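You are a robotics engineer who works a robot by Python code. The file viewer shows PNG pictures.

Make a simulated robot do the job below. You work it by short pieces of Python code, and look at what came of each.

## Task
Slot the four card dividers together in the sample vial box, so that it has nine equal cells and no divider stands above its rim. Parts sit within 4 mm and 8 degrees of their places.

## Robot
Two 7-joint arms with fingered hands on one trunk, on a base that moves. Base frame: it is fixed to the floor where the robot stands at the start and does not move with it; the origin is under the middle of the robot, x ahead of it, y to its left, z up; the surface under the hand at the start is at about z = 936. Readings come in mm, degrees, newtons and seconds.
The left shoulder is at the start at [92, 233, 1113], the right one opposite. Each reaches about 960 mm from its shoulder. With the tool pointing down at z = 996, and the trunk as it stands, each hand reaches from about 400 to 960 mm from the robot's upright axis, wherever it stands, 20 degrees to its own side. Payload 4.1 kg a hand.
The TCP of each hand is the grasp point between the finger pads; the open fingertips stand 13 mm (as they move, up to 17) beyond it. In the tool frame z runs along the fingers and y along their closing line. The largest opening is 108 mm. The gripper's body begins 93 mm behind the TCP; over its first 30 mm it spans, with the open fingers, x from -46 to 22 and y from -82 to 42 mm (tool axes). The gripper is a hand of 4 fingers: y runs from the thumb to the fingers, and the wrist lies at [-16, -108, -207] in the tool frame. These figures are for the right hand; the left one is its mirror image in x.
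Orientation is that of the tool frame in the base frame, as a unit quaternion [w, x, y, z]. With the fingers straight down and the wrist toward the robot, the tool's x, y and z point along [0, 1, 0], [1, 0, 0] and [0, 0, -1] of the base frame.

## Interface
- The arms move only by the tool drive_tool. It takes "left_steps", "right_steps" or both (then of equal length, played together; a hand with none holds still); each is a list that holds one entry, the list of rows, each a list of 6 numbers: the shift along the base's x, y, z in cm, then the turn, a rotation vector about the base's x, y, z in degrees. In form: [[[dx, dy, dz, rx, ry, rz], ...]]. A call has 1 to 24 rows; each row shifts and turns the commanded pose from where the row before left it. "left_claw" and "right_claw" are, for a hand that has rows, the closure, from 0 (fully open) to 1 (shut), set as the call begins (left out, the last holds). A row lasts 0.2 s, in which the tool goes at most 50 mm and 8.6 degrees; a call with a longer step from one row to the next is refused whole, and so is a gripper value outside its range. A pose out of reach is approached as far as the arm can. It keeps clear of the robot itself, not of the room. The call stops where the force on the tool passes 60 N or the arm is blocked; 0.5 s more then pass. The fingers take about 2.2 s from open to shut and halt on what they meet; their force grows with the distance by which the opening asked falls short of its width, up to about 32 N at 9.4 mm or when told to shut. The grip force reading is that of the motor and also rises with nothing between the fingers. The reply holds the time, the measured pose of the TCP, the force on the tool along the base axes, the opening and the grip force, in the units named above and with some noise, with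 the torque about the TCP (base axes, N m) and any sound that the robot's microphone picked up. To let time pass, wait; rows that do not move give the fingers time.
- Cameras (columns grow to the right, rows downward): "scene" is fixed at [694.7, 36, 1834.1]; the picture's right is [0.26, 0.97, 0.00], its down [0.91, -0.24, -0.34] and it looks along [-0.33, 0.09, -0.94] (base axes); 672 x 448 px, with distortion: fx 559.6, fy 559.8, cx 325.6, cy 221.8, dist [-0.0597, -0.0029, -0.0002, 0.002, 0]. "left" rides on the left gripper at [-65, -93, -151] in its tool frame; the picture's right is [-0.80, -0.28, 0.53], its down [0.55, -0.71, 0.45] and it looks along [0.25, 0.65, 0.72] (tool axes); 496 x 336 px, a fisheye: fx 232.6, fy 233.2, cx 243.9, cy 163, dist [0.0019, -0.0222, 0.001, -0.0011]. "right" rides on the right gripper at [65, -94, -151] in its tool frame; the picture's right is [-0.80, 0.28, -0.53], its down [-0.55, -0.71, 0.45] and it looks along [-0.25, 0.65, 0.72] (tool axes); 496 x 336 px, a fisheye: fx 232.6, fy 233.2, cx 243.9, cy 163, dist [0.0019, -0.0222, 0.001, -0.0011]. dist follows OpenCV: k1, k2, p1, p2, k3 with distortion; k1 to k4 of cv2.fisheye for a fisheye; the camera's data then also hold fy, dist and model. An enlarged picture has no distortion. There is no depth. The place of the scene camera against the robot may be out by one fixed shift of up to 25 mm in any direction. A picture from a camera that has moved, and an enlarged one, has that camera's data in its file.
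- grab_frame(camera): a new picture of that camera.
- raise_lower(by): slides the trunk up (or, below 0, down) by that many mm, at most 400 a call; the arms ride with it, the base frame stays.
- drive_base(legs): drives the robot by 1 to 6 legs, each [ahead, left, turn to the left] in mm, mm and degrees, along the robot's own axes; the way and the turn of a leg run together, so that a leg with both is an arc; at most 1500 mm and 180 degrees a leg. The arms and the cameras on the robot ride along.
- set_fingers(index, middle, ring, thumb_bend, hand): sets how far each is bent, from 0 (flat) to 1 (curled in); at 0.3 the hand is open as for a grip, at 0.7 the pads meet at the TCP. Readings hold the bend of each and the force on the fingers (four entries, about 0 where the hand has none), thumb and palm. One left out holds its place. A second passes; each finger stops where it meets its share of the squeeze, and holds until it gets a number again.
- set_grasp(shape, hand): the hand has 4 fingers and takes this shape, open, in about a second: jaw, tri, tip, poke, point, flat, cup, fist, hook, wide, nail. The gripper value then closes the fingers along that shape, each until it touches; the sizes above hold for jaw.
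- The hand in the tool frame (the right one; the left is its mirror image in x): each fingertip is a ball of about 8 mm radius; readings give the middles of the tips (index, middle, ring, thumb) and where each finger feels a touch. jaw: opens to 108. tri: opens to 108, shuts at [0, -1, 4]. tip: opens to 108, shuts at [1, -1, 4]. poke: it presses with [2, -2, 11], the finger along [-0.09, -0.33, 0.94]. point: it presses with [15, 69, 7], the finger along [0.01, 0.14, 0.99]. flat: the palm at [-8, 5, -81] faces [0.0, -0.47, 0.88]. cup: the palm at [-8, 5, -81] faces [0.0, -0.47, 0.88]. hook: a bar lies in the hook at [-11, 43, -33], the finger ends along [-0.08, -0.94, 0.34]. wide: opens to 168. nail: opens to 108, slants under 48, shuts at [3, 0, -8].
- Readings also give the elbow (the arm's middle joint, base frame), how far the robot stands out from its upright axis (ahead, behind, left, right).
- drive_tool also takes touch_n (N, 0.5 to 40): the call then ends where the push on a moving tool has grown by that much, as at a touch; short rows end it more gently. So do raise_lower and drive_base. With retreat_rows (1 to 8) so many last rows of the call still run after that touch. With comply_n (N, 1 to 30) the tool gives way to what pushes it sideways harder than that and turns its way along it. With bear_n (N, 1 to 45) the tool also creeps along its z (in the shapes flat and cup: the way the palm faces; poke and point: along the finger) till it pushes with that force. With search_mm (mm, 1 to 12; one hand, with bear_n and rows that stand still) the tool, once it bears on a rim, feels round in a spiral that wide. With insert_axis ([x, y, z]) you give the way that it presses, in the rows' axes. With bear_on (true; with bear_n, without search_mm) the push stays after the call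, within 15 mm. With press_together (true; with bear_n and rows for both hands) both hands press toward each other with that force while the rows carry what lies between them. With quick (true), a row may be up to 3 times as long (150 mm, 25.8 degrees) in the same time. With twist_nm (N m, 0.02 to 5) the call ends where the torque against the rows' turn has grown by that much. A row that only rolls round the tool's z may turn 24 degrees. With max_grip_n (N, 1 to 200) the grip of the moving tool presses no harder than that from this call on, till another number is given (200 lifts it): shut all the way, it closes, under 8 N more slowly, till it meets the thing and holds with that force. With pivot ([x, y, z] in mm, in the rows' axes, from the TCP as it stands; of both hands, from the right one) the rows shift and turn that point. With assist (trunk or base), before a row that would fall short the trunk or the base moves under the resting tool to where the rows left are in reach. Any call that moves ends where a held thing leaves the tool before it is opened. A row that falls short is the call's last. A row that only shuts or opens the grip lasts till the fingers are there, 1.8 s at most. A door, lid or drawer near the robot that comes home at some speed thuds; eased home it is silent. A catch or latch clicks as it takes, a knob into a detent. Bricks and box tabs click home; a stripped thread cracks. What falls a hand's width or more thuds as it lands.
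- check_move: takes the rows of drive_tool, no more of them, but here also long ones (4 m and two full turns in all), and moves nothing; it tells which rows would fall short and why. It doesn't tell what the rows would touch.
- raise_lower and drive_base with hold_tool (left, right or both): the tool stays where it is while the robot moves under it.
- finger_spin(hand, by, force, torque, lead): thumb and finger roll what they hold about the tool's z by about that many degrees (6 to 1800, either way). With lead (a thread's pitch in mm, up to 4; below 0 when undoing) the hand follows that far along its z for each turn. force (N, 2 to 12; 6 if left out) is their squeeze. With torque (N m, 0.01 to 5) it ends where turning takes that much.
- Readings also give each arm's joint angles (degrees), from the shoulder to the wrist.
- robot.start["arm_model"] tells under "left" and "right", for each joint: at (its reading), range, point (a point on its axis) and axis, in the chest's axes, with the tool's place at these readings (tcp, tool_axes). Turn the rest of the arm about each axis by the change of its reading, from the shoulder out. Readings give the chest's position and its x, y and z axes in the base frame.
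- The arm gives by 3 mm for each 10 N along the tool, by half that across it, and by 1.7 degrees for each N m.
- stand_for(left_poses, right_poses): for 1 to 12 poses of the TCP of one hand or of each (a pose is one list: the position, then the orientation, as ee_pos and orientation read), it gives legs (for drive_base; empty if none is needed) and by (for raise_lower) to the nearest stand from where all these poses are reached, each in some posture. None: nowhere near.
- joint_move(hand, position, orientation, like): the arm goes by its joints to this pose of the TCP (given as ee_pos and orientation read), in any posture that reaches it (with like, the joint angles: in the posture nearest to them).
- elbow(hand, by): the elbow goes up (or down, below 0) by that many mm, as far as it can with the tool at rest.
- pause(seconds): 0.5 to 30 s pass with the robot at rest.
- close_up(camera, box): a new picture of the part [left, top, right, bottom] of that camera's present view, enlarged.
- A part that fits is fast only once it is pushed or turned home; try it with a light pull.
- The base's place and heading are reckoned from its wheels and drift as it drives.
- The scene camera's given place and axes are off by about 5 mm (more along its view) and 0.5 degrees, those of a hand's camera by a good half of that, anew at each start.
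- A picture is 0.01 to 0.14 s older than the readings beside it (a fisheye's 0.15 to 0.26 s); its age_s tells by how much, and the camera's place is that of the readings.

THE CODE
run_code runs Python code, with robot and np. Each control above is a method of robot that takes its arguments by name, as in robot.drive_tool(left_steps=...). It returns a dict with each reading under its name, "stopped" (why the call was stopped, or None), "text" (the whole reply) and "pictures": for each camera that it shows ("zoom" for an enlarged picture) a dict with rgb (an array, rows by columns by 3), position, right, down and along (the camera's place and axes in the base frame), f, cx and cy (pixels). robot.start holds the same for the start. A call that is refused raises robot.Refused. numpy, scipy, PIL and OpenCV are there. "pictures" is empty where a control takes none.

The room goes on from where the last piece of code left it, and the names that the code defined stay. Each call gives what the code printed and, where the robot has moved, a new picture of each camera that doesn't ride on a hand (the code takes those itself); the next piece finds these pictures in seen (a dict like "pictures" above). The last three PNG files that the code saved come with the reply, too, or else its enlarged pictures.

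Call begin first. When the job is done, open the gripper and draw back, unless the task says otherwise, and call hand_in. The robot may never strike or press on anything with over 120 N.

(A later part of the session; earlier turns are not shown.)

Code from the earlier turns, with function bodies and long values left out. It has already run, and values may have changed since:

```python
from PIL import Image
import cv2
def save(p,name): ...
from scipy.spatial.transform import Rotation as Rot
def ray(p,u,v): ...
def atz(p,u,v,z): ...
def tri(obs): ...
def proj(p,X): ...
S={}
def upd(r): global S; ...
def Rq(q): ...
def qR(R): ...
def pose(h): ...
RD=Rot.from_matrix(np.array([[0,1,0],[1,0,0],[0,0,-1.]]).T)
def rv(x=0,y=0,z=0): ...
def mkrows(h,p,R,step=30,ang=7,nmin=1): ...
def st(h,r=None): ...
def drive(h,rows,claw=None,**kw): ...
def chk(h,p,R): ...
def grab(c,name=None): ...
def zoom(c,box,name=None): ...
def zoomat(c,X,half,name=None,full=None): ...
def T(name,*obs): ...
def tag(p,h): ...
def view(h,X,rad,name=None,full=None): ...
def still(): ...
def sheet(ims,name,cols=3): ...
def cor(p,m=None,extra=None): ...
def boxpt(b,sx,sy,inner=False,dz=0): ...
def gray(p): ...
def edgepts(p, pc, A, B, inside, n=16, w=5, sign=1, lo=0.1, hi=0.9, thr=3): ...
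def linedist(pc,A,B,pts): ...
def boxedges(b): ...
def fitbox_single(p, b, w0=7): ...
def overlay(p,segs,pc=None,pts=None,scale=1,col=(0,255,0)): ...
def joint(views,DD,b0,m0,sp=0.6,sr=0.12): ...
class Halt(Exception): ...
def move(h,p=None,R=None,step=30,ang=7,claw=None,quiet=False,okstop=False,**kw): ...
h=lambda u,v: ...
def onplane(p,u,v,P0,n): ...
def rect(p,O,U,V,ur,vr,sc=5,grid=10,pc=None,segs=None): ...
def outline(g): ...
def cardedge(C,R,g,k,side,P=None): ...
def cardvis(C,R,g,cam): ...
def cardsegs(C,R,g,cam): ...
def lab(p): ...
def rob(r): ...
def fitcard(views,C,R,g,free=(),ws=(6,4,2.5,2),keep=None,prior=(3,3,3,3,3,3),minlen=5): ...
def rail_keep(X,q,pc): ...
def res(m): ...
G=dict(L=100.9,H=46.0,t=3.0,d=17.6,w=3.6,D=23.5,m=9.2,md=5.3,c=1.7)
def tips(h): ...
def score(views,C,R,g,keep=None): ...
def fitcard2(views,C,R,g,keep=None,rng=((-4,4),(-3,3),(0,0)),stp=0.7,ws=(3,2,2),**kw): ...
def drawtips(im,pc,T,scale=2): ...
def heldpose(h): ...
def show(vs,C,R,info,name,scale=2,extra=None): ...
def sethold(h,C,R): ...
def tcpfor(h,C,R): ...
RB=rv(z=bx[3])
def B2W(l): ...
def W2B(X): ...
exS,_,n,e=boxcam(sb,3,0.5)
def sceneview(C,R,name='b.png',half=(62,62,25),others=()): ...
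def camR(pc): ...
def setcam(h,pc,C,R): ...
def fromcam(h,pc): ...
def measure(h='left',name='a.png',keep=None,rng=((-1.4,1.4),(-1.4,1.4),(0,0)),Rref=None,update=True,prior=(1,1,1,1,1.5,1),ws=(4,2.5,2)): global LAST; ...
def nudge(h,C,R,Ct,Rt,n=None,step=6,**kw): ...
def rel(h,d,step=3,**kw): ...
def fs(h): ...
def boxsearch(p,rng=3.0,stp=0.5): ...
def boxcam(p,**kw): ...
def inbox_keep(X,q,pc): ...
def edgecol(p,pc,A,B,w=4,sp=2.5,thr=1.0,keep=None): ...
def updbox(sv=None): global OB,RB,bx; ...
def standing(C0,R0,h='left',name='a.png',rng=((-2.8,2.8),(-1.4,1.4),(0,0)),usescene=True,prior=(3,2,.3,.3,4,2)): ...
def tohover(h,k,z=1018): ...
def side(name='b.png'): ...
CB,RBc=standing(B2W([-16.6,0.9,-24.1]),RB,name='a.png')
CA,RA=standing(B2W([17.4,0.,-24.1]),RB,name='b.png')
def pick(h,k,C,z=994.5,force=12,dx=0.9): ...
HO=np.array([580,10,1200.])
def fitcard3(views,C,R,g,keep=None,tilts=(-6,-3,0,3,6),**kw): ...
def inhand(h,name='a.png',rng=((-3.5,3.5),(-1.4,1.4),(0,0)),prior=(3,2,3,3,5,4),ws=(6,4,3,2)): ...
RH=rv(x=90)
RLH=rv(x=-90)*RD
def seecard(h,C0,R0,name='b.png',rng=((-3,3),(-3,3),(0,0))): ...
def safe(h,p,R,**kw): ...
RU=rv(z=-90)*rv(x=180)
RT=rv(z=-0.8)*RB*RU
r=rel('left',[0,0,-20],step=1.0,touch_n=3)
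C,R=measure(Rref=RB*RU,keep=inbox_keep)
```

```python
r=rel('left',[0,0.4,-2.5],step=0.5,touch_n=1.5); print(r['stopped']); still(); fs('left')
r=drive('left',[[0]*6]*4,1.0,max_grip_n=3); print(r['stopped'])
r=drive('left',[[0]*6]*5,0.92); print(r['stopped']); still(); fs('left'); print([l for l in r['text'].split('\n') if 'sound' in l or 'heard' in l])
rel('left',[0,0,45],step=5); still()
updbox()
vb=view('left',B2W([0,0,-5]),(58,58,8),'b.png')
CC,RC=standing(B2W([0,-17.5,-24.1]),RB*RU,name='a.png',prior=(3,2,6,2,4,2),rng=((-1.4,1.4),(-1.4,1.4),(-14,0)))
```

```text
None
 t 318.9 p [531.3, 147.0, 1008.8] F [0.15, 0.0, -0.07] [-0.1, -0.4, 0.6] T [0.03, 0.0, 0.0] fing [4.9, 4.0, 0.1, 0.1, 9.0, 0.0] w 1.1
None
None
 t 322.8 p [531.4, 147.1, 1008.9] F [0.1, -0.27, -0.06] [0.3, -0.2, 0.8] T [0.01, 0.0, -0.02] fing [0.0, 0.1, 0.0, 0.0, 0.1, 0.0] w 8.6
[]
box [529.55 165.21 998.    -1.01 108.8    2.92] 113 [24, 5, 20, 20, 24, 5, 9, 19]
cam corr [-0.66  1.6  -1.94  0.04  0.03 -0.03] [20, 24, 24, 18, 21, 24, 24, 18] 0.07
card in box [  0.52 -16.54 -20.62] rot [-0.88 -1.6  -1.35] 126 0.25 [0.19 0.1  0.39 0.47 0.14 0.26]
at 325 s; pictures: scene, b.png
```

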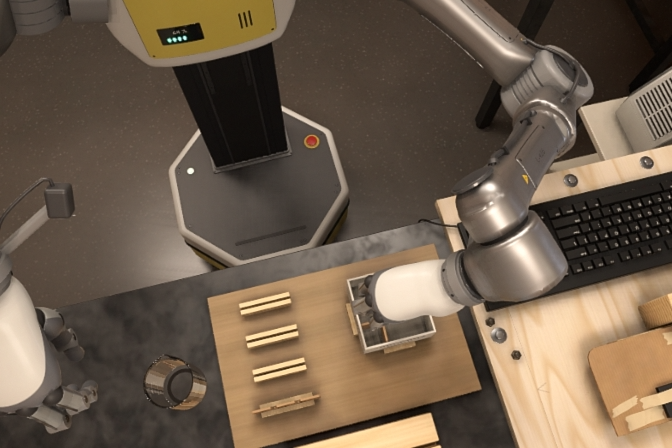

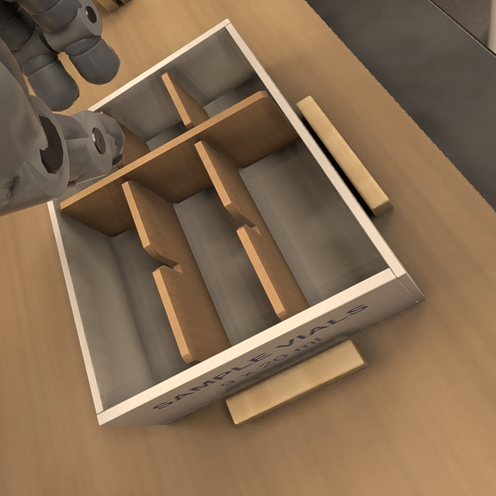

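```python
safe('left',B2W([0,-17,90]),rv(z=-90)*RB*RD)
upd(robot.set_grasp(shape='poke',hand='left')); still(); print(S['left_fingertips'],S['left_grip_width'])
def tipto(l,step=8,**kw):
    p,R=pose('left'); t=tips('left')[0]
    return rel('left',B2W(l)-t,step=step,**kw)
tipto([0,-16.8,22]); still(); print(W2B(tips('left')))
f=grab('left'); vb=view('left',B2W([0,0,-5]),(58,58,8),full=f); ex,pts,n,e=boxcam(vb); print(ex,n,e)
v=view('left',B2W([0,-17,8]),(25,15,20),full=f)
Image.fromarray(drawtips(overlay(v,cardsegs(CC,RC,G,v['position']),cor(v,None,ex),None,1.5),cor(v),tips('left')[[0]],1.5)).save('a.png')
sv,pc=sceneview(CC,RC)
```

```text
left t 326.3 p [ 529.3  148.4 1087.5] rot [ -0.09   0.09 -91.03] F [0.1, 0.6, 0.4] T [-0.01, 0.01, 0.01] w 8.6 gf 0.0 stop None
[[-1.9, 1.1, 4.2], [9.0, -3.3, -50.9], [27.6, -7.1, -60.0], [-6.3, -3.8, -44.1]] 0.0
[[  0.02 -17.18  23.51]
 [ 11.03 -12.68  78.58]
 [ 29.65  -8.86  87.63]
 [ -4.28 -12.19  71.8 ]]
[-0.29  1.88 -0.83  0.04  0.01 -0.05] [8, 24, 24, 15, 9, 24, 24, 14] 0.004840394352545433
at 331 s; pictures: scene, a.png, b.png
```

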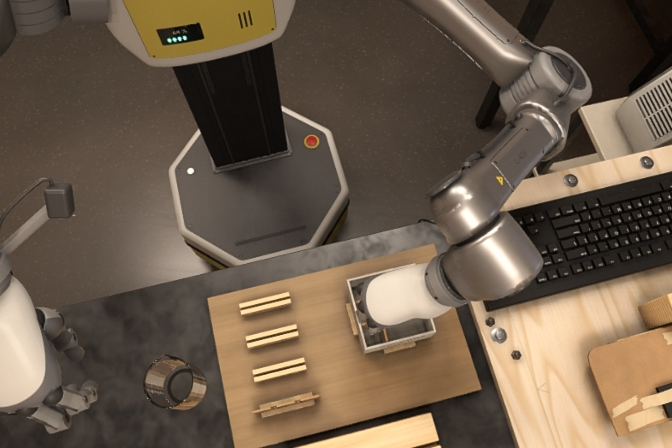

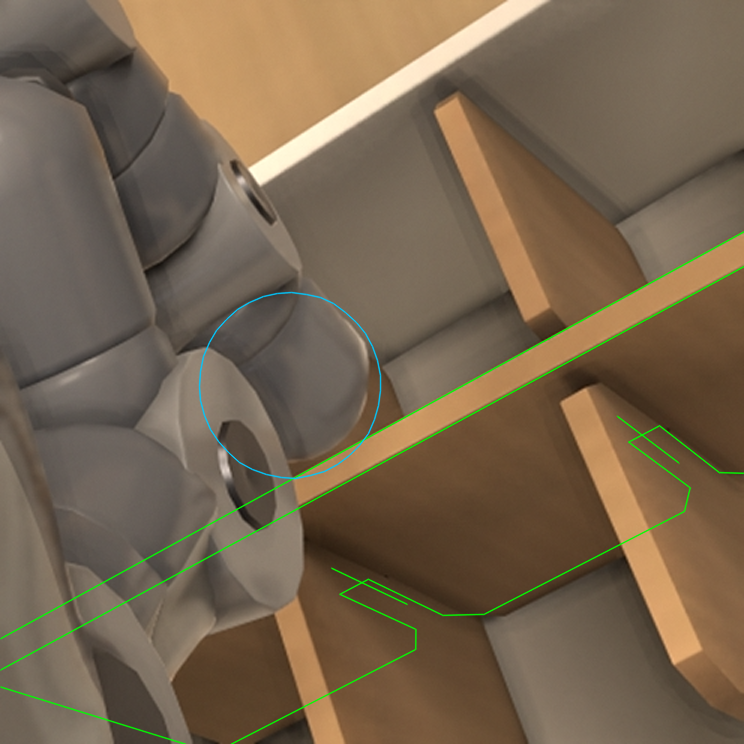

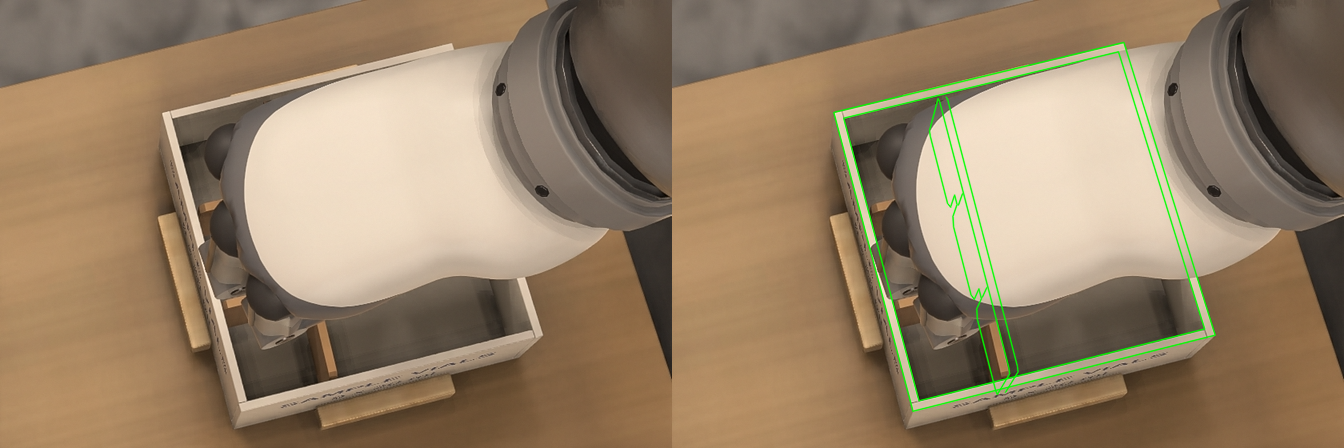

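```python
r=rel('left',[0,0.3,-10],step=2,touch_n=2); print(r['stopped']); still(); fs('left'); print(W2B(tips('left'))[0])
r=rel('left',[0,0,-11],step=0.5,touch_n=6); print(r['stopped']); still(); fs('left'); print(W2B(tips('left'))[0],S.get('left_touch')); print(r['text'][-600:])
rel('left',[0,0,45],step=5); still()
updbox()
CC,RC=standing(B2W([0,-17.,-24.1]),RB*RU,name='a.png',prior=(3,2,6,2,4,2),rng=((-1.4,1.4),(-1.4,1.4),(-4.2,0)))
vb=view('left',B2W([0,0,-5]),(58,58,8),'b.png')
```

```text
None
 t 332.9 p [531.5, 148.6, 1015.2] F [0.04, 0.35, -0.19] [0.5, -0.6, 0.6] T [0.0, -0.01, 0.02] fing [0.0, 0.1, 0.1, 0.0, 0.0, 0.1] w 0.0
[  0.33 -17.68  13.01]
stopped in row 22 (left hand): the force on the tool changed by as much as was asked; the commanded pose now lies on the row's line, as far along as the tool got
 t 338.5 p [531.1, 149.4, 1007.3] F [0.22, -0.17, 1.65] [0.3, -0.7, 1.9] T [0.01, 0.01, 0.01] fing [2.4, 0.0, 0.1, 0.0, 0.1, 0.0] w 0.0
[ -0.27 -15.28   6.3 ] [[-2.1, 0.4, 10.6], None, None, None]
es: [92.5, 65.3, -52.8, 92.9, -102.0, 91.0, -133.3]
right_elbow: [286.2, -478.1, 1347.6]
left joints allow a turn about the tool's z of: [150.0, -180.0]
trunk travel left (down, up): [-723.0, 217.0]
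robot x, y, heading: [-82.4, -2.0, 0.2]
stands out: [700.0, 289.0, 547.0, 558.0]
chest position: [-74.7, 0.7, 1216.4]
chest axes: [[1.0, -0.0007, -0.0044], [0.0007, 1.0, 0.0001], [0.0044, -0.0001, 1.0]]
stops so far: 1, the hardest at 62 N
stopped in row 22 (left hand): the force on the tool changed by as much as was asked; the commanded pose now lies on the row's line, as far along as the tool got
box [529.45 167.34 998.    -0.99 108.8    2.92] 112 [24, 6, 9, 24, 24, 5, 6, 21]
cam corr [ 0.19  1.52 -0.67 -0.02  0.02 -0.05] [13, 24, 24, 19, 12, 24, 24, 16] 0.0
card in box [ -1.06 -16.87 -23.5 ] rot [-0.85  0.29 -0.12] 118 0.08 [0.26 0.16 0.52 0.74 0.28 0.32]
at 341 s; pictures: scene, b.png
```

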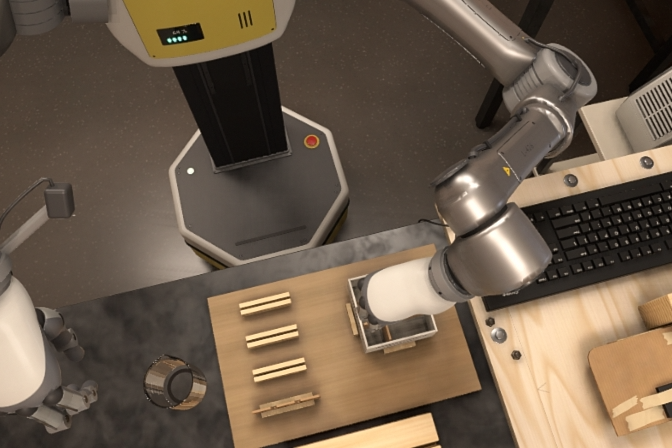

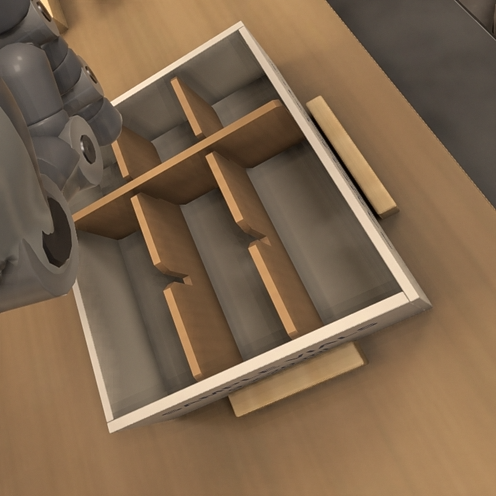

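```python
safe('left',B2W([20,70,120]),None); still()
safe('left',[570,260,1200],rv(z=-30)*RD); print(S['left_joint angles'])
upd(robot.set_grasp(shape='tri',hand='left'))
sv=updbox()
def scenecards(lst,name='a.png'):
    sv=view('scene',B2W([23,3,-5]),(50,50,10)); pc=cor(sv,None,exS); out=[]; segs=[]
    for l,R0 in lst:
        C,R,_,info=fitcard2([(sv,pc)],B2W(l),RB*R0,G,prior=(3,2,.05,.1,1,2),rng=((-2.1,2.1),(-1.4,1.4),(0,0)),ws=(4,2.5,2),keep=inbox_keep)
        print('card',W2B(C),(RB.inv()*R*R0.inv()).as_rotvec(degrees=True),info['n'],round(info['med'],2)); out.append((C,R)); segs+=cardsegs(C,R,G,pc['position'])
    sheet([cv2.resize(sv['rgb'],None,fx=1.3,fy=1.3,interpolation=cv2.INTER_CUBIC),overlay(sv,segs,pc,None,1.3)],name); return out
I3=Rot.identity()
(CA,RA),(CB,RBc),(CC,RC)=scenecards([([17,0,-24.1],I3),([-18,0,-24.1],I3),([-.5,-17,-24.1],RU)])
safe('right',[620,-40,1130],RD,claw=0.8); print(S['right_joint angles'])
C,R=tohover('right',3); print(S['right_joint angles'])
```

```text
left t 342.7 p [ 553.2  235.7 1119.8] rot [ -0.36  -0.18 -90.92] F [0.0, 0.2, 0.4] T [-0.03, -0.01, -0.01] w 0.0 gf 0.1 stop None
left t 345.4 p [ 569.3  262.4 1198.6] rot [  0.08   0.08 -29.84] F [0.2, 0.1, -0.2] T [0.02, 0.03, 0.02] w 0.0 gf 0.1 stop None
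[64.5, 65.1, -28.9, 112.2, 81.0, -87.1, 26.8]
box [529.26 167.39 998.    -0.84 108.8    2.92] 195 [24, 24, 24, 24, 24, 24, 24, 24]
card [ 17.82   0.84 -24.1 ] [-0.    0.04 -0.26] 128 0.07
card [-16.97   0.93 -24.1 ] [ 0.    0.06 -0.7 ] 145 0.09
card [  0.15 -16.9  -24.1 ] [-0.5   0.   -0.02] 110 0.12
right t 349.2 p [ 620.6  -39.4 1129.2] rot [-0.08 -0.24  0.  ] F [-0.1, 0.6, -0.3] T [0.03, -0.01, 0.0] w 21.4 gf 0.0 stop None
[90.4, 42.0, -62.0, 83.9, -116.3, 84.1, -120.5]
right t 350.2 p [ 628.   -19.6 1063.8] rot [-0.08  0.24 -0.57] F [0.5, 0.5, -0.2] T [-0.01, -0.02, 0.0] w 21.4 gf 0.0 stop None
right t 351.5 p [ 629.2  -21.7 1018.8] rot [-0.08  0.08 -0.81] F [0.9, -0.7, 0.7] T [-0.01, 0.0, -0.02] w 21.4 gf 0.0 stop None
card [626.84 -20.46 972.07] [ 0.18 -0.03 -0.77] 88 0.21945503424970547
tips [[ 647.72  -12.47 1013.96]
 [ 647.26  -31.06 1015.49]
 [ 609.98  -22.63 1016.23]]
[81.7, 36.6, -65.5, 83.1, -125.7, 78.3, -115.3]
at 352 s; pictures: scene, a.png, c.png
```

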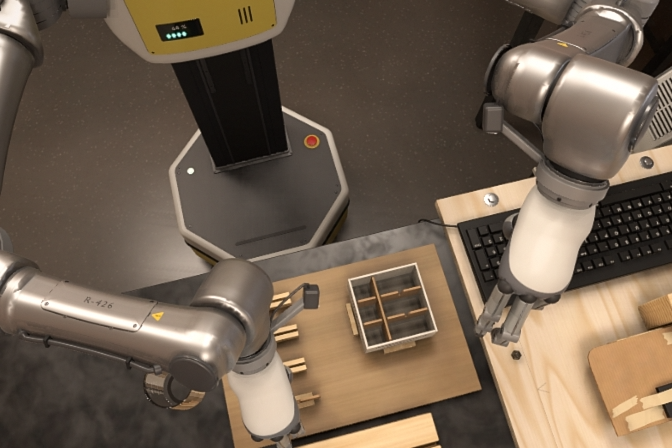

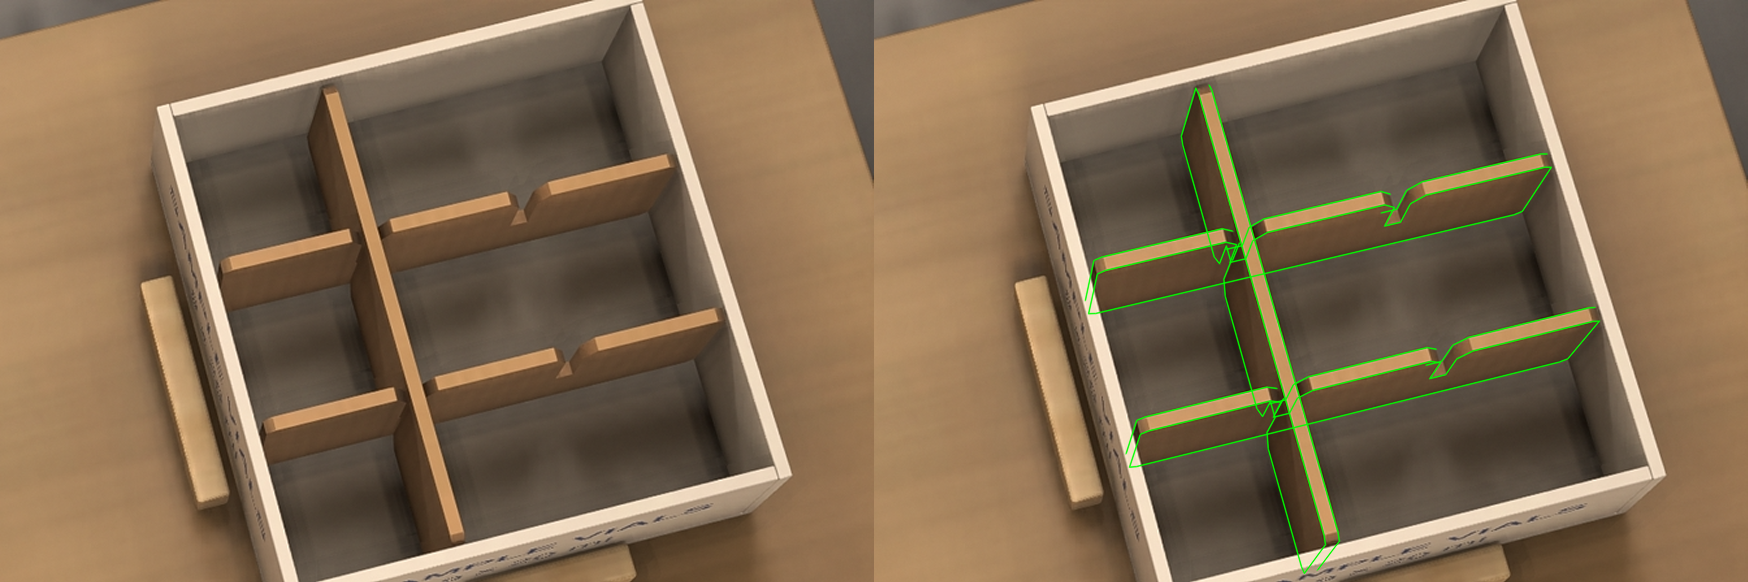

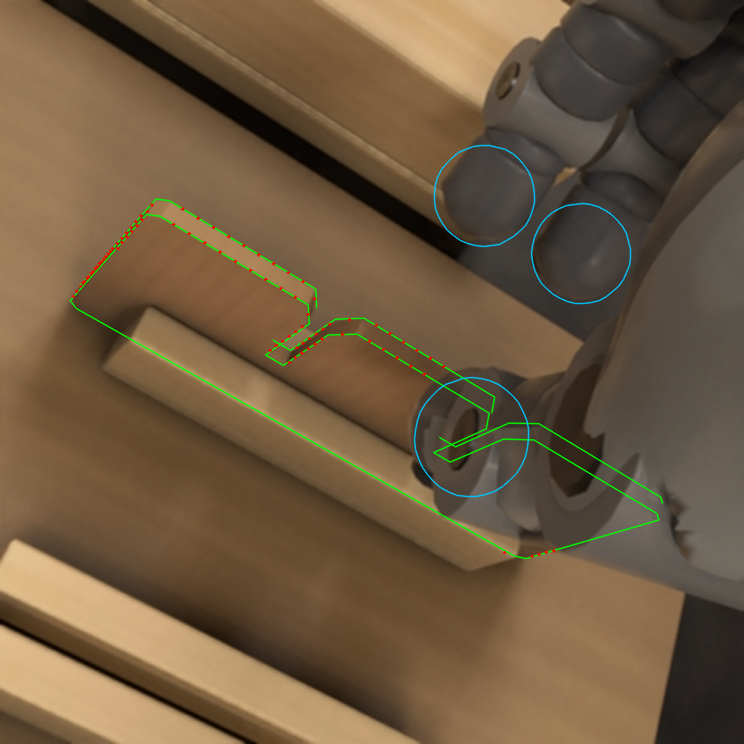

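```python
THR=12
C,R=pick('right',3,C,z=991.,dx=1.0)
safe('right',[590,-20,1160],None)
safe('right',*tcpfor('right',HO,RH),ang=5); print(S['right_joint angles'],S['right_elbow'])
chk('left',HO+[0,150,20],RLH)
```

```text
right t 353.6 p [628.3 -21.8 992. ] rot [-0.08  0.08 -0.81] F [-0.7, 0.1, -0.5] T [0.01, -0.01, -0.02] w 21.4 gf 0.0 stop None
 t 357.0 p [628.3, -21.8, 992.0] F [0.13, -0.54, -0.09] [-0.1, 0.0, -0.1] T [-0.05, 0.0, 0.01] fing [5.8, 5.9, 0.0, 0.0, 11.6, 0.1] w 0.0
[[8.8, 6.5, 5.7], [-9.0, 6.0, 3.9], [-26.8, -4.3, -71.1], [0.9, -7.9, 2.9]] [[9.3, 1.1, 4.0], [-10.0, 1.5, 4.4], None, [1.4, -2.4, 2.9]]
card [626.26 -19.7  972.29] [-0.17  0.42 -0.85] 86 0.3408386445647089
 t 360.7 p [626.5, -20.8, 1070.1] F [-0.04, 0.01, -0.02] [0.2, -0.1, -0.6] T [-0.05, 0.01, -0.03] fing [6.6, 5.0, 0.1, 0.0, 11.7, 0.0] w 0.0
scores [6880, 6879, 6718, 5878, 5809, 5429, 4554, 3503, 3349]
held [ 623.94  -21.77 1050.72] [-0.72  3.98  0.35] in tool [-0.98 -2.52 19.38] change [-0.6   3.56  1.22] 120 0.13 [0.2  0.09 0.38 0.19 0.14 0.13]
right t 362.0 p [ 592.   -20.  1160.9] rot [ 0.08 -0.08 -0.81] F [-0.1, 0.5, 0.7] T [-0.01, -0.01, 0.0] w 0.0 gf 12.1 stop None
right t 367.1 p [ 581.1   -8.6 1199.9] rot [90.59 -1.89 -4.33] F [-0.3, 0.3, 0.3] T [-0.02, -0.01, 0.02] w 0.0 gf 12.1 stop None
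[45.6, 43.9, -28.5, 102.2, -110.9, 25.3, -92.4] [272.5, -455.7, 1055.7]
every row is in reach
left fingertips at the last pose, as now bent (base frame): [[641.0, 155.0, 1231.0], [641.0, 153.0, 1211.0], [573.0, 219.0, 1194.0], [519.0, 157.0, 1214.0]]
at 367 s; pictures: scene, a.png
```

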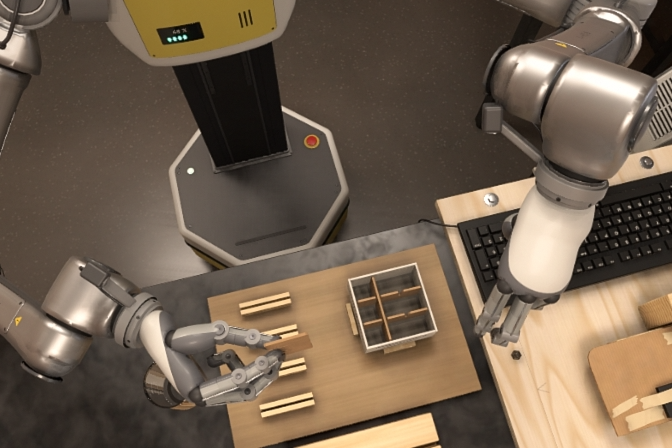

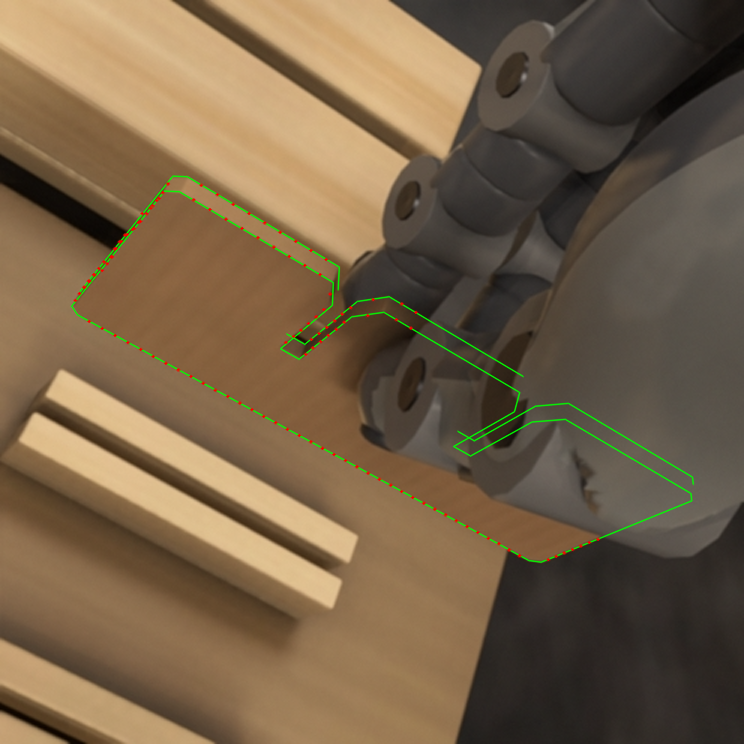

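```python
safe('left',HO+[0,150,20],RLH,claw=0.72); print(S['left_joint angles'],S['left_elbow'])
safe('left',HO+[0,75,0],RLH,step=15,touch_n=5); still()
C,R,v=seecard('left',HO+[1,1,-3],RH,'a.png',rng=((-5,5),(-5,5),(0,0)))
p,_=pose('left')
if np.linalg.norm(C-HO)>8: raise Halt('card off')
r=rel('left',np.array([C[0]+0.9,C[1]+21.3,C[2]-0.3])-p,step=4,touch_n=2); print(r['stopped']); still(); fs('left'); fs('right')
C,R,v=seecard('left',C,R,'b.png')
zz=view('scene',C+[23,3,30],(45,45,25),'c.png')
```

```text
left t 371.1 p [ 579.4  158.  1221.2] rot [-89.77  -0.18  -0.18] F [1.0, 0.2, 0.1] T [-0.02, 0.0, 0.03] w 31.5 gf 0.1 stop None
[32.4, 45.5, -7.3, 117.9, 80.0, -40.7, 79.4] [205.6, 490.1, 1016.7]
left t 374.9 p [ 581.8   84.7 1199.4] rot [-90.34   0.09   0.09] F [-0.1, -0.9, 0.2] T [-0.01, 0.0, -0.03] w 31.5 gf 0.0 stop None
scores [8391, 7432, 6593, 6384, 6336]
left sees [ 578.7    12.28 1199.6 ] [0.58 1.06 0.16] in tool [ 0.14 -3.1  72.42] 134 0.4
None
 t 379.7 p [578.4, 34.0, 1199.5] F [-0.42, -0.01, -0.16] [0.6, 0.0, -0.7] T [0.0, -0.01, -0.03] fing [0.0, 0.1, 0.1, 0.0, 0.1, 0.0] w 31.5
 t 379.7 p [580.6, -9.5, 1200.8] F [-0.11, -0.31, -0.2] [-0.4, 0.1, 0.2] T [-0.01, 0.04, 0.01] fing [6.5, 4.9, 0.1, 0.0, 11.5, 0.0] w 0.0
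scores [7950, 7820, 6421, 6294, 5626]
left sees [ 581.     11.71 1200.9 ] [ 0.1  -0.03  0.08] in tool [-1.28  2.59 22.3 ] 128 0.41
at 380 s; pictures: scene, a.png, b.png, c.png
```

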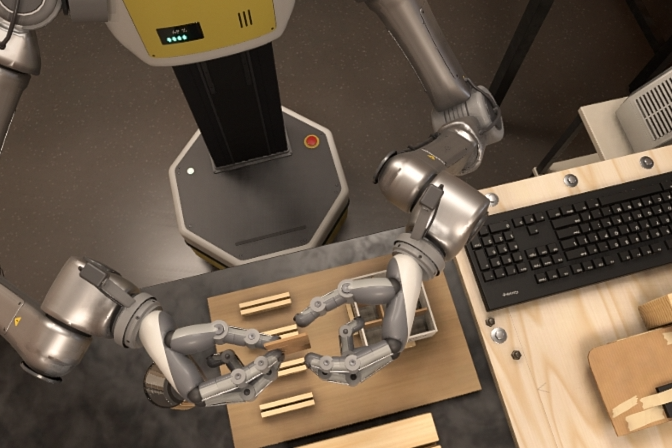

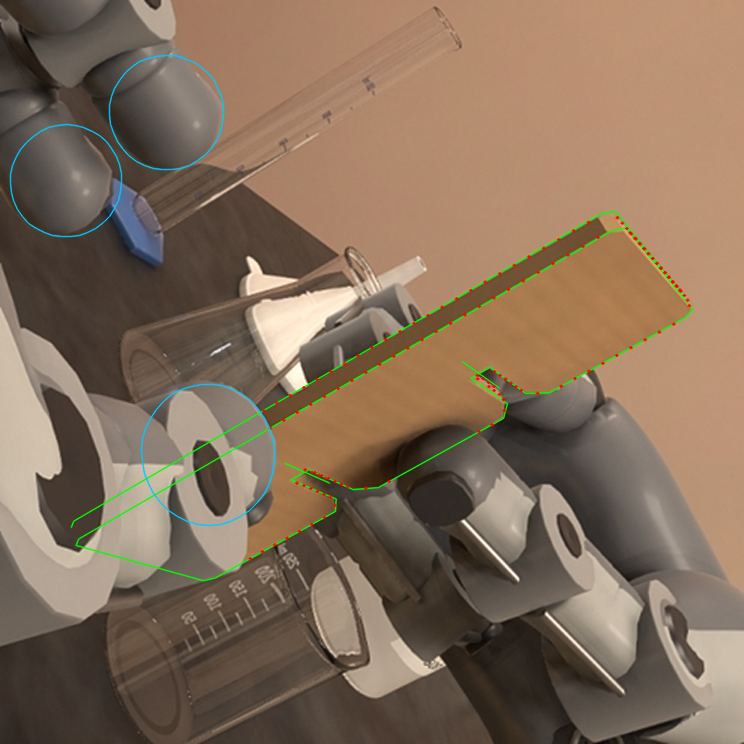

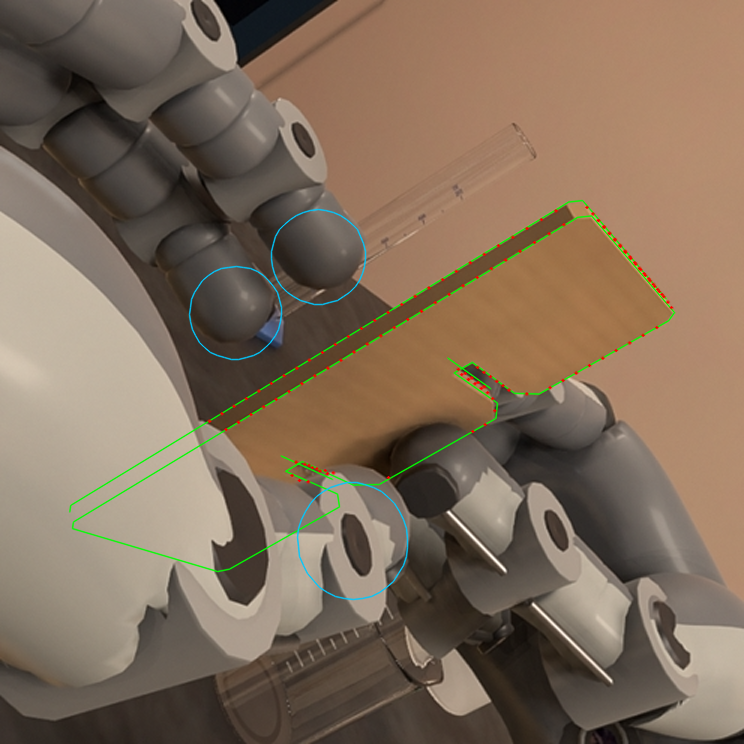

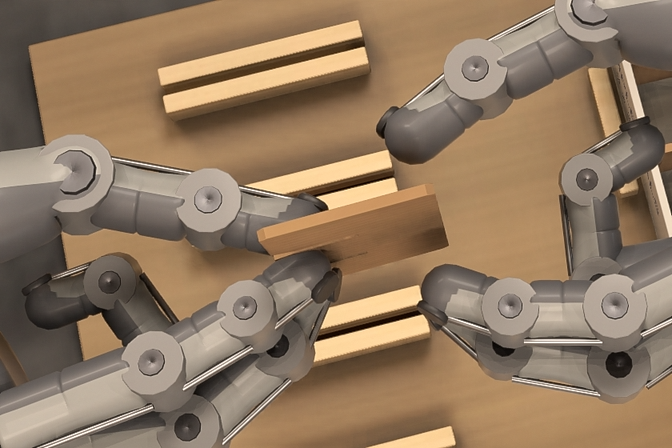

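```python
rel('left',[3.1,-3.0,1.0],step=1.5); still()
C,R,v=seecard('left',C,R,'b.png')
drive('left',[[0]*6]*3,0.9); drive('left',[[0]*6]*6,1.0,max_grip_n=12); still(); fs('left'); fs('right'); print(S['left_fingertips'],S.get('left_touch'))
if not (S['left_finger forces'][4]>6 and S['left_finger forces'][0]>1 and S['left_finger forces'][1]>1): raise Halt('left grip weak')
C,R,v=seecard('left',C,R,'b.png'); setcam('left',cor(v),C,R)
r=drive('right',[[0]*6]*5,0.8); print(r['stopped']); fs('left'); fs('right')
r=rel('right',[0,-35,0],step=6,touch_n=3); print(r['stopped']); fs('left'); fs('right')
safe('left',[590,160,1230],None,step=20); print(S['left_joint angles'],S['left_elbow']); still()
C,R=inhand('left','a.png')
print(S['right_joint angles'],S['right_elbow'])
chk('right',[590,-60,1280],None)
```

```text
scores [7515, 6364, 6148, 5816, 5584]
left sees [ 579.14   11.16 1199.35] [0.3  0.07 0.34] in tool [ 1.87 -1.46 19.83] 115 0.42
 t 386.8 p [580.5, 30.8, 1201.0] F [0.18, -0.84, -0.06] [-1.2, -0.4, -0.6] T [0.02, 0.0, -0.01] fing [4.5, 4.3, 0.0, 0.0, 9.1, 0.0] w 2.2
 t 386.8 p [580.8, -9.4, 1200.8] F [0.03, 0.04, 0.18] [0.7, 0.6, -0.6] T [0.01, 0.05, -0.04] fing [6.8, 4.5, 0.0, 0.0, 11.0, 0.0] w 0.0
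[[-10.0, 6.2, 3.3], [10.2, 5.9, 2.7], [27.4, -5.0, -71.0], [-1.3, -8.0, 2.6]] [[-9.9, 0.6, 2.0], [10.2, 1.3, 3.0], None, [-1.5, -1.2, 3.2]]
scores [7743, 5877, 5675, 5400, 4661]
left sees [ 579.59   12.08 1199.61] [ 0.89  0.88 -2.27] in tool [ 1.5  -0.91 18.71] 111 0.47
None
 t 389.3 p [580.5, 31.0, 1201.1] F [-0.03, -0.1, 0.03] [0.1, 0.3, 0.2] T [-0.01, 0.03, -0.01] fing [4.7, 4.2, 0.0, 0.0, 9.0, 0.0] w 2.2
 t 389.3 p [580.6, -9.5, 1200.7] F [-0.01, 0.07, -0.03] [0.4, -0.5, 0.1] T [-0.01, -0.01, -0.01] fing [0.0, 0.0, 0.0, 0.0, 0.0, 0.1] w 20.2
None
 t 392.0 p [580.6, 30.8, 1201.1] F [-0.03, -0.1, 0.03] [0.1, -1.2, 1.2] T [0.01, -0.03, -0.04] fing [4.8, 4.3, 0.1, 0.0, 8.9, 0.0] w 2.2
 t 392.0 p [579.6, -42.9, 1199.6] F [-0.01, 0.07, -0.03] [0.6, -0.3, -0.6] T [-0.02, 0.01, 0.03] fing [0.1, 0.0, 0.0, 0.1, 0.0, 0.1] w 20.2
left t 394.6 p [ 589.8  161.6 1231. ] rot [-90.34   0.09   0.09] F [0.0, 0.1, -1.0] T [0.02, 0.0, 0.0] w 2.0 gf 12.5 stop None
[34.1, 45.6, -7.1, 116.0, 81.5, -41.2, 78.9] [214.8, 486.4, 1022.2]
scores [9454, 8098, 7744, 7377, 6293, 6235, 4923, 4631, 3986]
held [ 587.52  142.19 1229.14] [89.29 -3.01 -3.87] in tool [ 0.31 -1.54 18.01] change [-1.46 -2.13  0.32] 118 0.38 [0.36 0.11 0.58 0.31 0.2  0.2 ]
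[43.9, 48.4, -29.1, 101.7, -100.4, 22.3, -100.7] [255.5, -480.3, 1064.9]
every row is in reach
right fingertips at the last pose, as now bent (base frame): [[608.0, -57.0, 1291.0], [607.0, -57.0, 1272.0], [576.0, -119.0, 1253.0], [570.0, -56.0, 1280.0]]
at 395 s; pictures: scene, b.png, a.png
```

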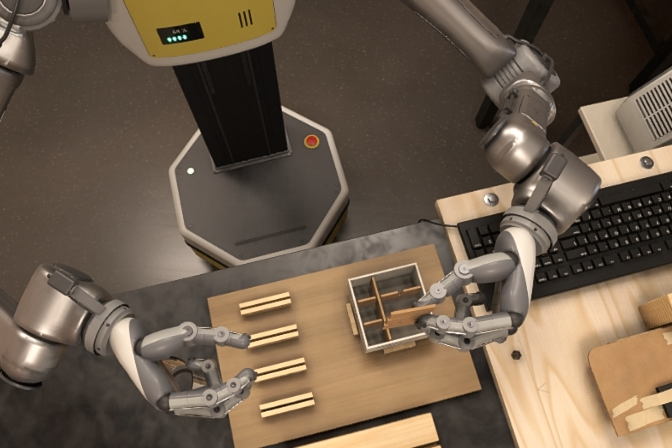

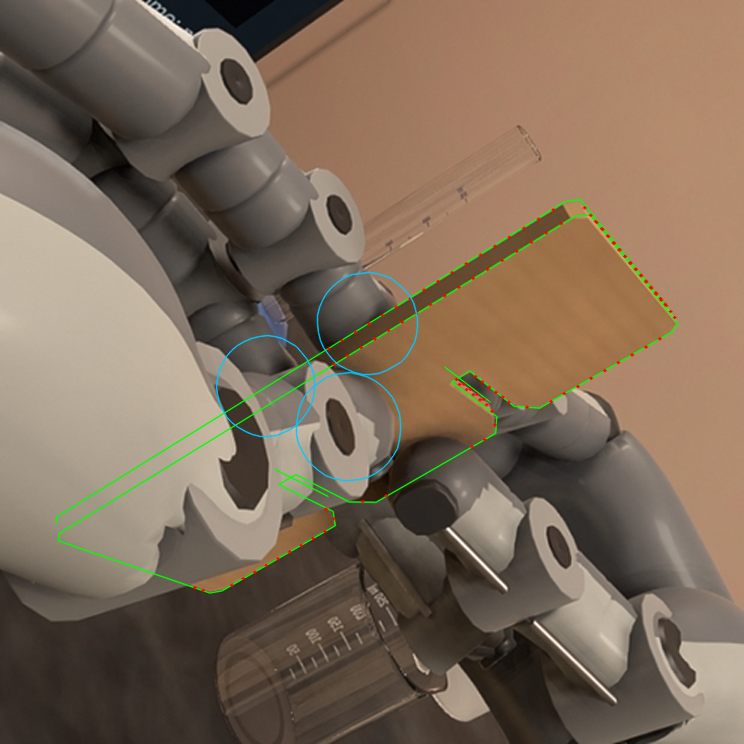

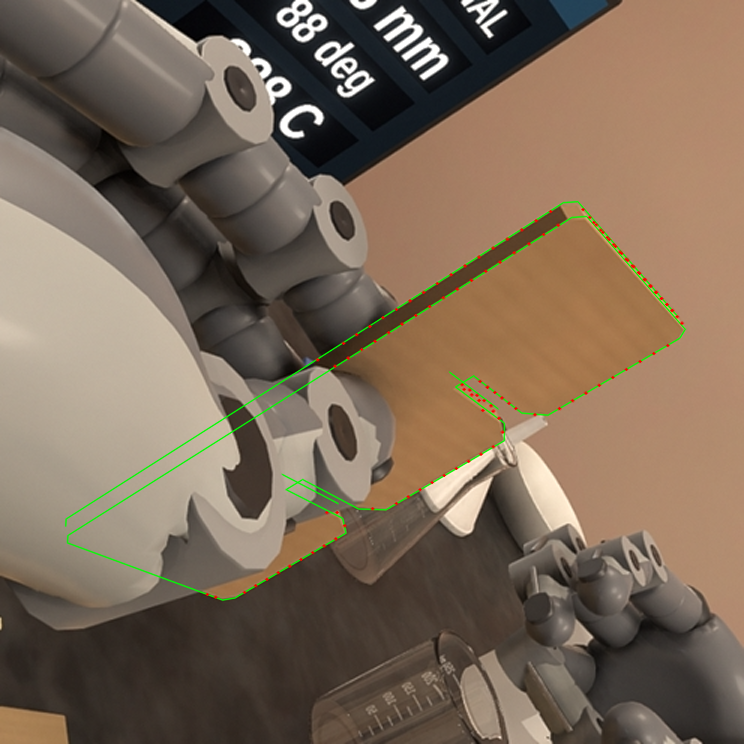

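```python
safe('right',[590,-60,1280],None); print(S['right_joint angles'],S['right_elbow'])
r=upd(robot.joint_move(hand='right',position=[560,-200,1290],orientation=qR(RD),like=[90,65,-50,99,-95,90,-130])); st('right'); print(S['right_joint angles'],S['right_elbow'])
if r['stopped']: raise Halt(r['stopped'])
THR=14
RT=RB*RU; TG=np.array([0.45,18.45,0])
safe('left',*tcpfor('left',B2W(TG+[0,0,150]),RT),ang=5,step=20); print(S['left_joint angles'],S['left_elbow'])
safe('left',*tcpfor('left',B2W(TG+[0,0,55]),RT),step=15); print(S['left_joint angles']); still()
C,R=measure(Rref=RB*RU,prior=(2,2,2,2,3,2))
r=nudge('left',C,R,B2W(TG+[0,0,33]),RT,step=4); still()
C,R=measure(Rref=RB*RU); sv,pc=sceneview(C,R,others=[(CA,RA),(CB,RBc),(CC,RC)])
```

```text
right t 396.2 p [ 588.9  -59.4 1281. ] rot [90.47 -1.8  -4.42] F [0.0, -0.9, 0.3] T [0.01, 0.02, -0.01] w 20.2 gf 0.0 stop None
[51.4, 51.9, -26.3, 99.9, -96.1, 28.2, -97.5] [275.5, -488.5, 1116.0]
right t 399.0 p [ 561.4 -199.9 1289. ] rot [-0.08  0.24 -0.16] F [0.1, -0.2, -0.1] T [0.01, 0.02, 0.03] w 20.2 gf 0.0 stop None
[95.3, 64.4, -52.4, 89.2, -100.9, 93.5, -135.4] [286.1, -469.5, 1362.5]
left t 404.3 p [ 530.3  186.9 1165.7] rot [ -3.25  -3.61 -91.33] F [0.0, -0.5, -0.1] T [0.01, 0.02, -0.01] w 1.0 gf 12.0 stop None
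[60.8, 47.6, -14.7, 101.1, 105.1, -100.4, -27.0] [314.0, 452.6, 1152.3]
left t 407.0 p [ 530.3  186.2 1073.9] rot [ -3.34  -3.52 -91.21] F [0.5, 0.4, 0.4] T [0.01, -0.03, 0.04] w 1.0 gf 11.8 stop None
[51.2, 46.0, -17.1, 104.6, 99.1, -95.3, -32.2]
cam corr [ 0.05  1.28 -0.68 -0.   -0.04 -0.01] [14, 24, 24, 19, 11, 24, 24, 20] 0.02
card in box [ 0.56 21.25 55.39] rot [ 2.03 -1.43  1.81] | pred [-0.16 19.46 55.05] [-0.04  0.14  0.11] 128 0.15 [0.25 0.09 0.4  0.24 0.17 0.17]
cam corr [ 0.04  1.46 -0.09 -0.05  0.   -0.09] [11, 24, 24, 15, 10, 24, 24, 17] 0.06
card in box [ 1.21 18.8  32.83] rot [-0.19 -0.31  0.21] | pred [ 1.13 18.82 32.84] [-0.13 -0.24  0.  ] 127 0.12 [0.24 0.07 0.35 0.23 0.16 0.17]
at 410 s; pictures: scene, a.png, b.png
```

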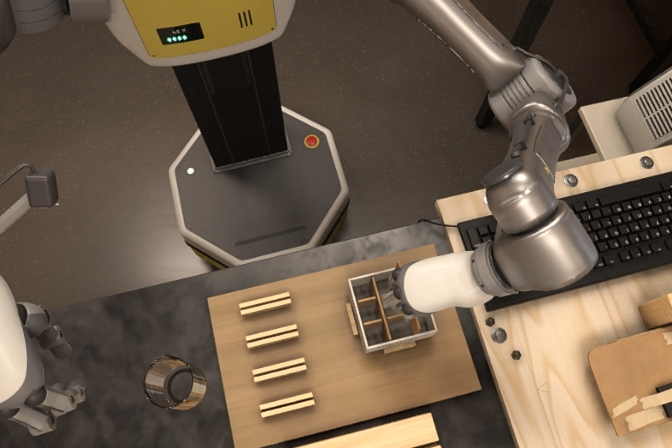

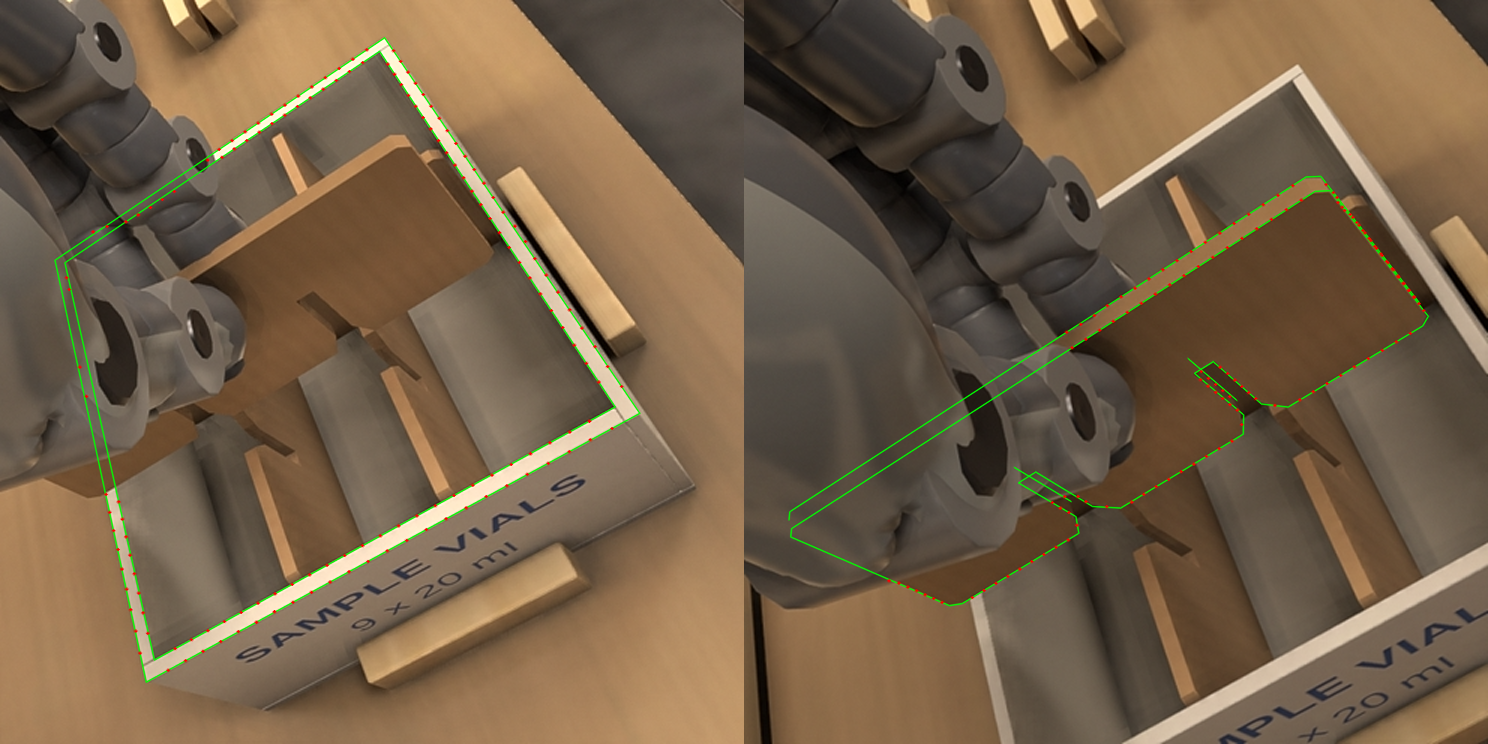

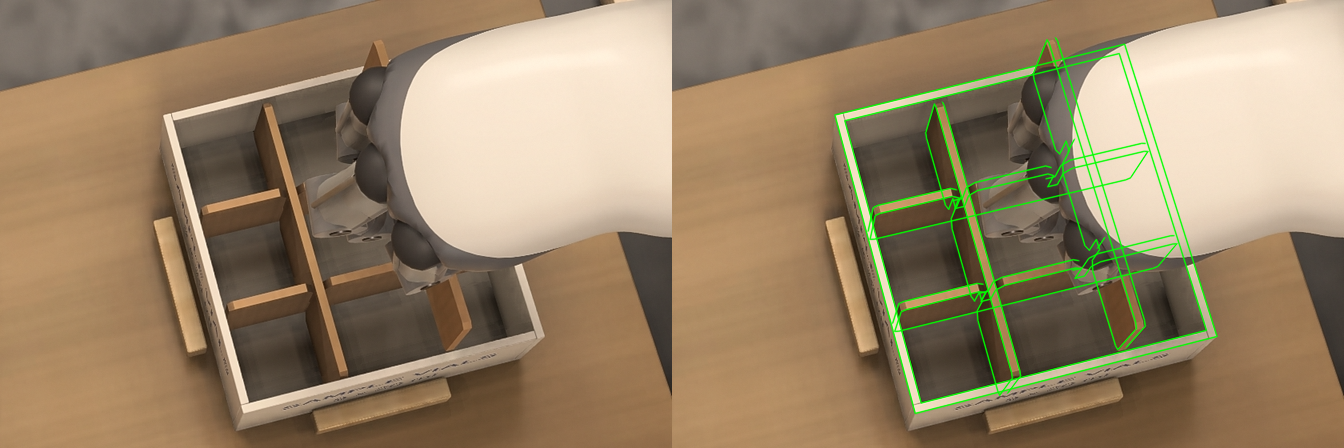

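```python
TG=np.array([0.35,18.45,0])
r=nudge('left',C,R,B2W(TG+[0,0,26]),RT,step=1.5,touch_n=2); print(r['stopped']); still(); fs('left')
C,R=measure(Rref=RB*RU)
if np.abs(W2B(C)-TG)[:2].max()>1.2: raise Halt('off')
r=nudge('left',C,R,B2W(TG+[0,0,11.5]),RT,step=1.0,touch_n=2); print(r['stopped']); still(); fs('left')
C,R=measure(Rref=RB*RU,keep=inbox_keep)
if not r['stopped']:
    r=nudge('left',C,R,B2W(TG+[0,0,-9]),R,step=1.0,touch_n=2.5); print(r['stopped']); still(); fs('left')
    C,R=measure(Rref=RB*RU,keep=inbox_keep)
sv,pc=sceneview(C,R,others=[(CA,RA),(CB,RBc),(CC,RC)])
```

```text
None
 t 411.7 p [529.0, 184.0, 1042.9] F [0.23, 0.0, -0.17] [0.6, -1.1, 0.1] T [0.0, 0.01, -0.02] fing [4.7, 3.9, 0.0, 0.0, 8.5, 0.0] w 1.1
cam corr [-1.52  0.64 -1.41 -0.04  0.05  0.02] [8, 24, 24, 15, 8, 24, 24, 13] 0.01
card in box [-0.53 17.93 25.38] rot [-0.03  0.34  0.2 ] | pred [-0.46 17.79 25.28] [-0.01  0.25  0.22] 128 0.13 [0.25 0.07 0.38 0.25 0.17 0.17]
None
 t 415.6 p [531.0, 184.3, 1029.3] F [-0.47, 0.01, 0.28] [0.1, 0.8, -0.3] T [0.04, 0.03, 0.0] fing [4.8, 3.8, 0.1, 0.0, 8.6, 0.1] w 1.1
cam corr [-2.05  1.1  -2.31 -0.02  0.11  0.05] [8, 24, 24, 15, 8, 24, 24, 12] 0.01
card in box [ 0.66 18.25 11.34] rot [0.77 0.06 0.72] | pred [ 0.82 18.18 11.4 ] [ 0.37 -0.13  0.28] 118 0.11 [0.27 0.07 0.4  0.25 0.17 0.18]
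None
 t 421.0 p [530.4, 182.3, 1007.1] F [-0.02, 0.17, 0.04] [0.2, 0.4, -0.4] T [0.01, 0.02, 0.04] fing [5.0, 4.0, 0.0, 0.0, 9.1, 0.0] w 0.5
cam corr [-0.64  1.91 -1.51  0.04  0.05  0.06] [6, 24, 24, 12, 6, 24, 24, 15] 0.01
card in box [ 0.34 18.43 -9.26] rot [-0.32 -0.4  -0.02] | pred [  0.32  18.19 -10.03] [0.72 0.02 0.69] 90 0.24 [0.44 0.15 0.63 0.41 0.23 0.28]
at 421 s; pictures: scene, a.png, b.png
```

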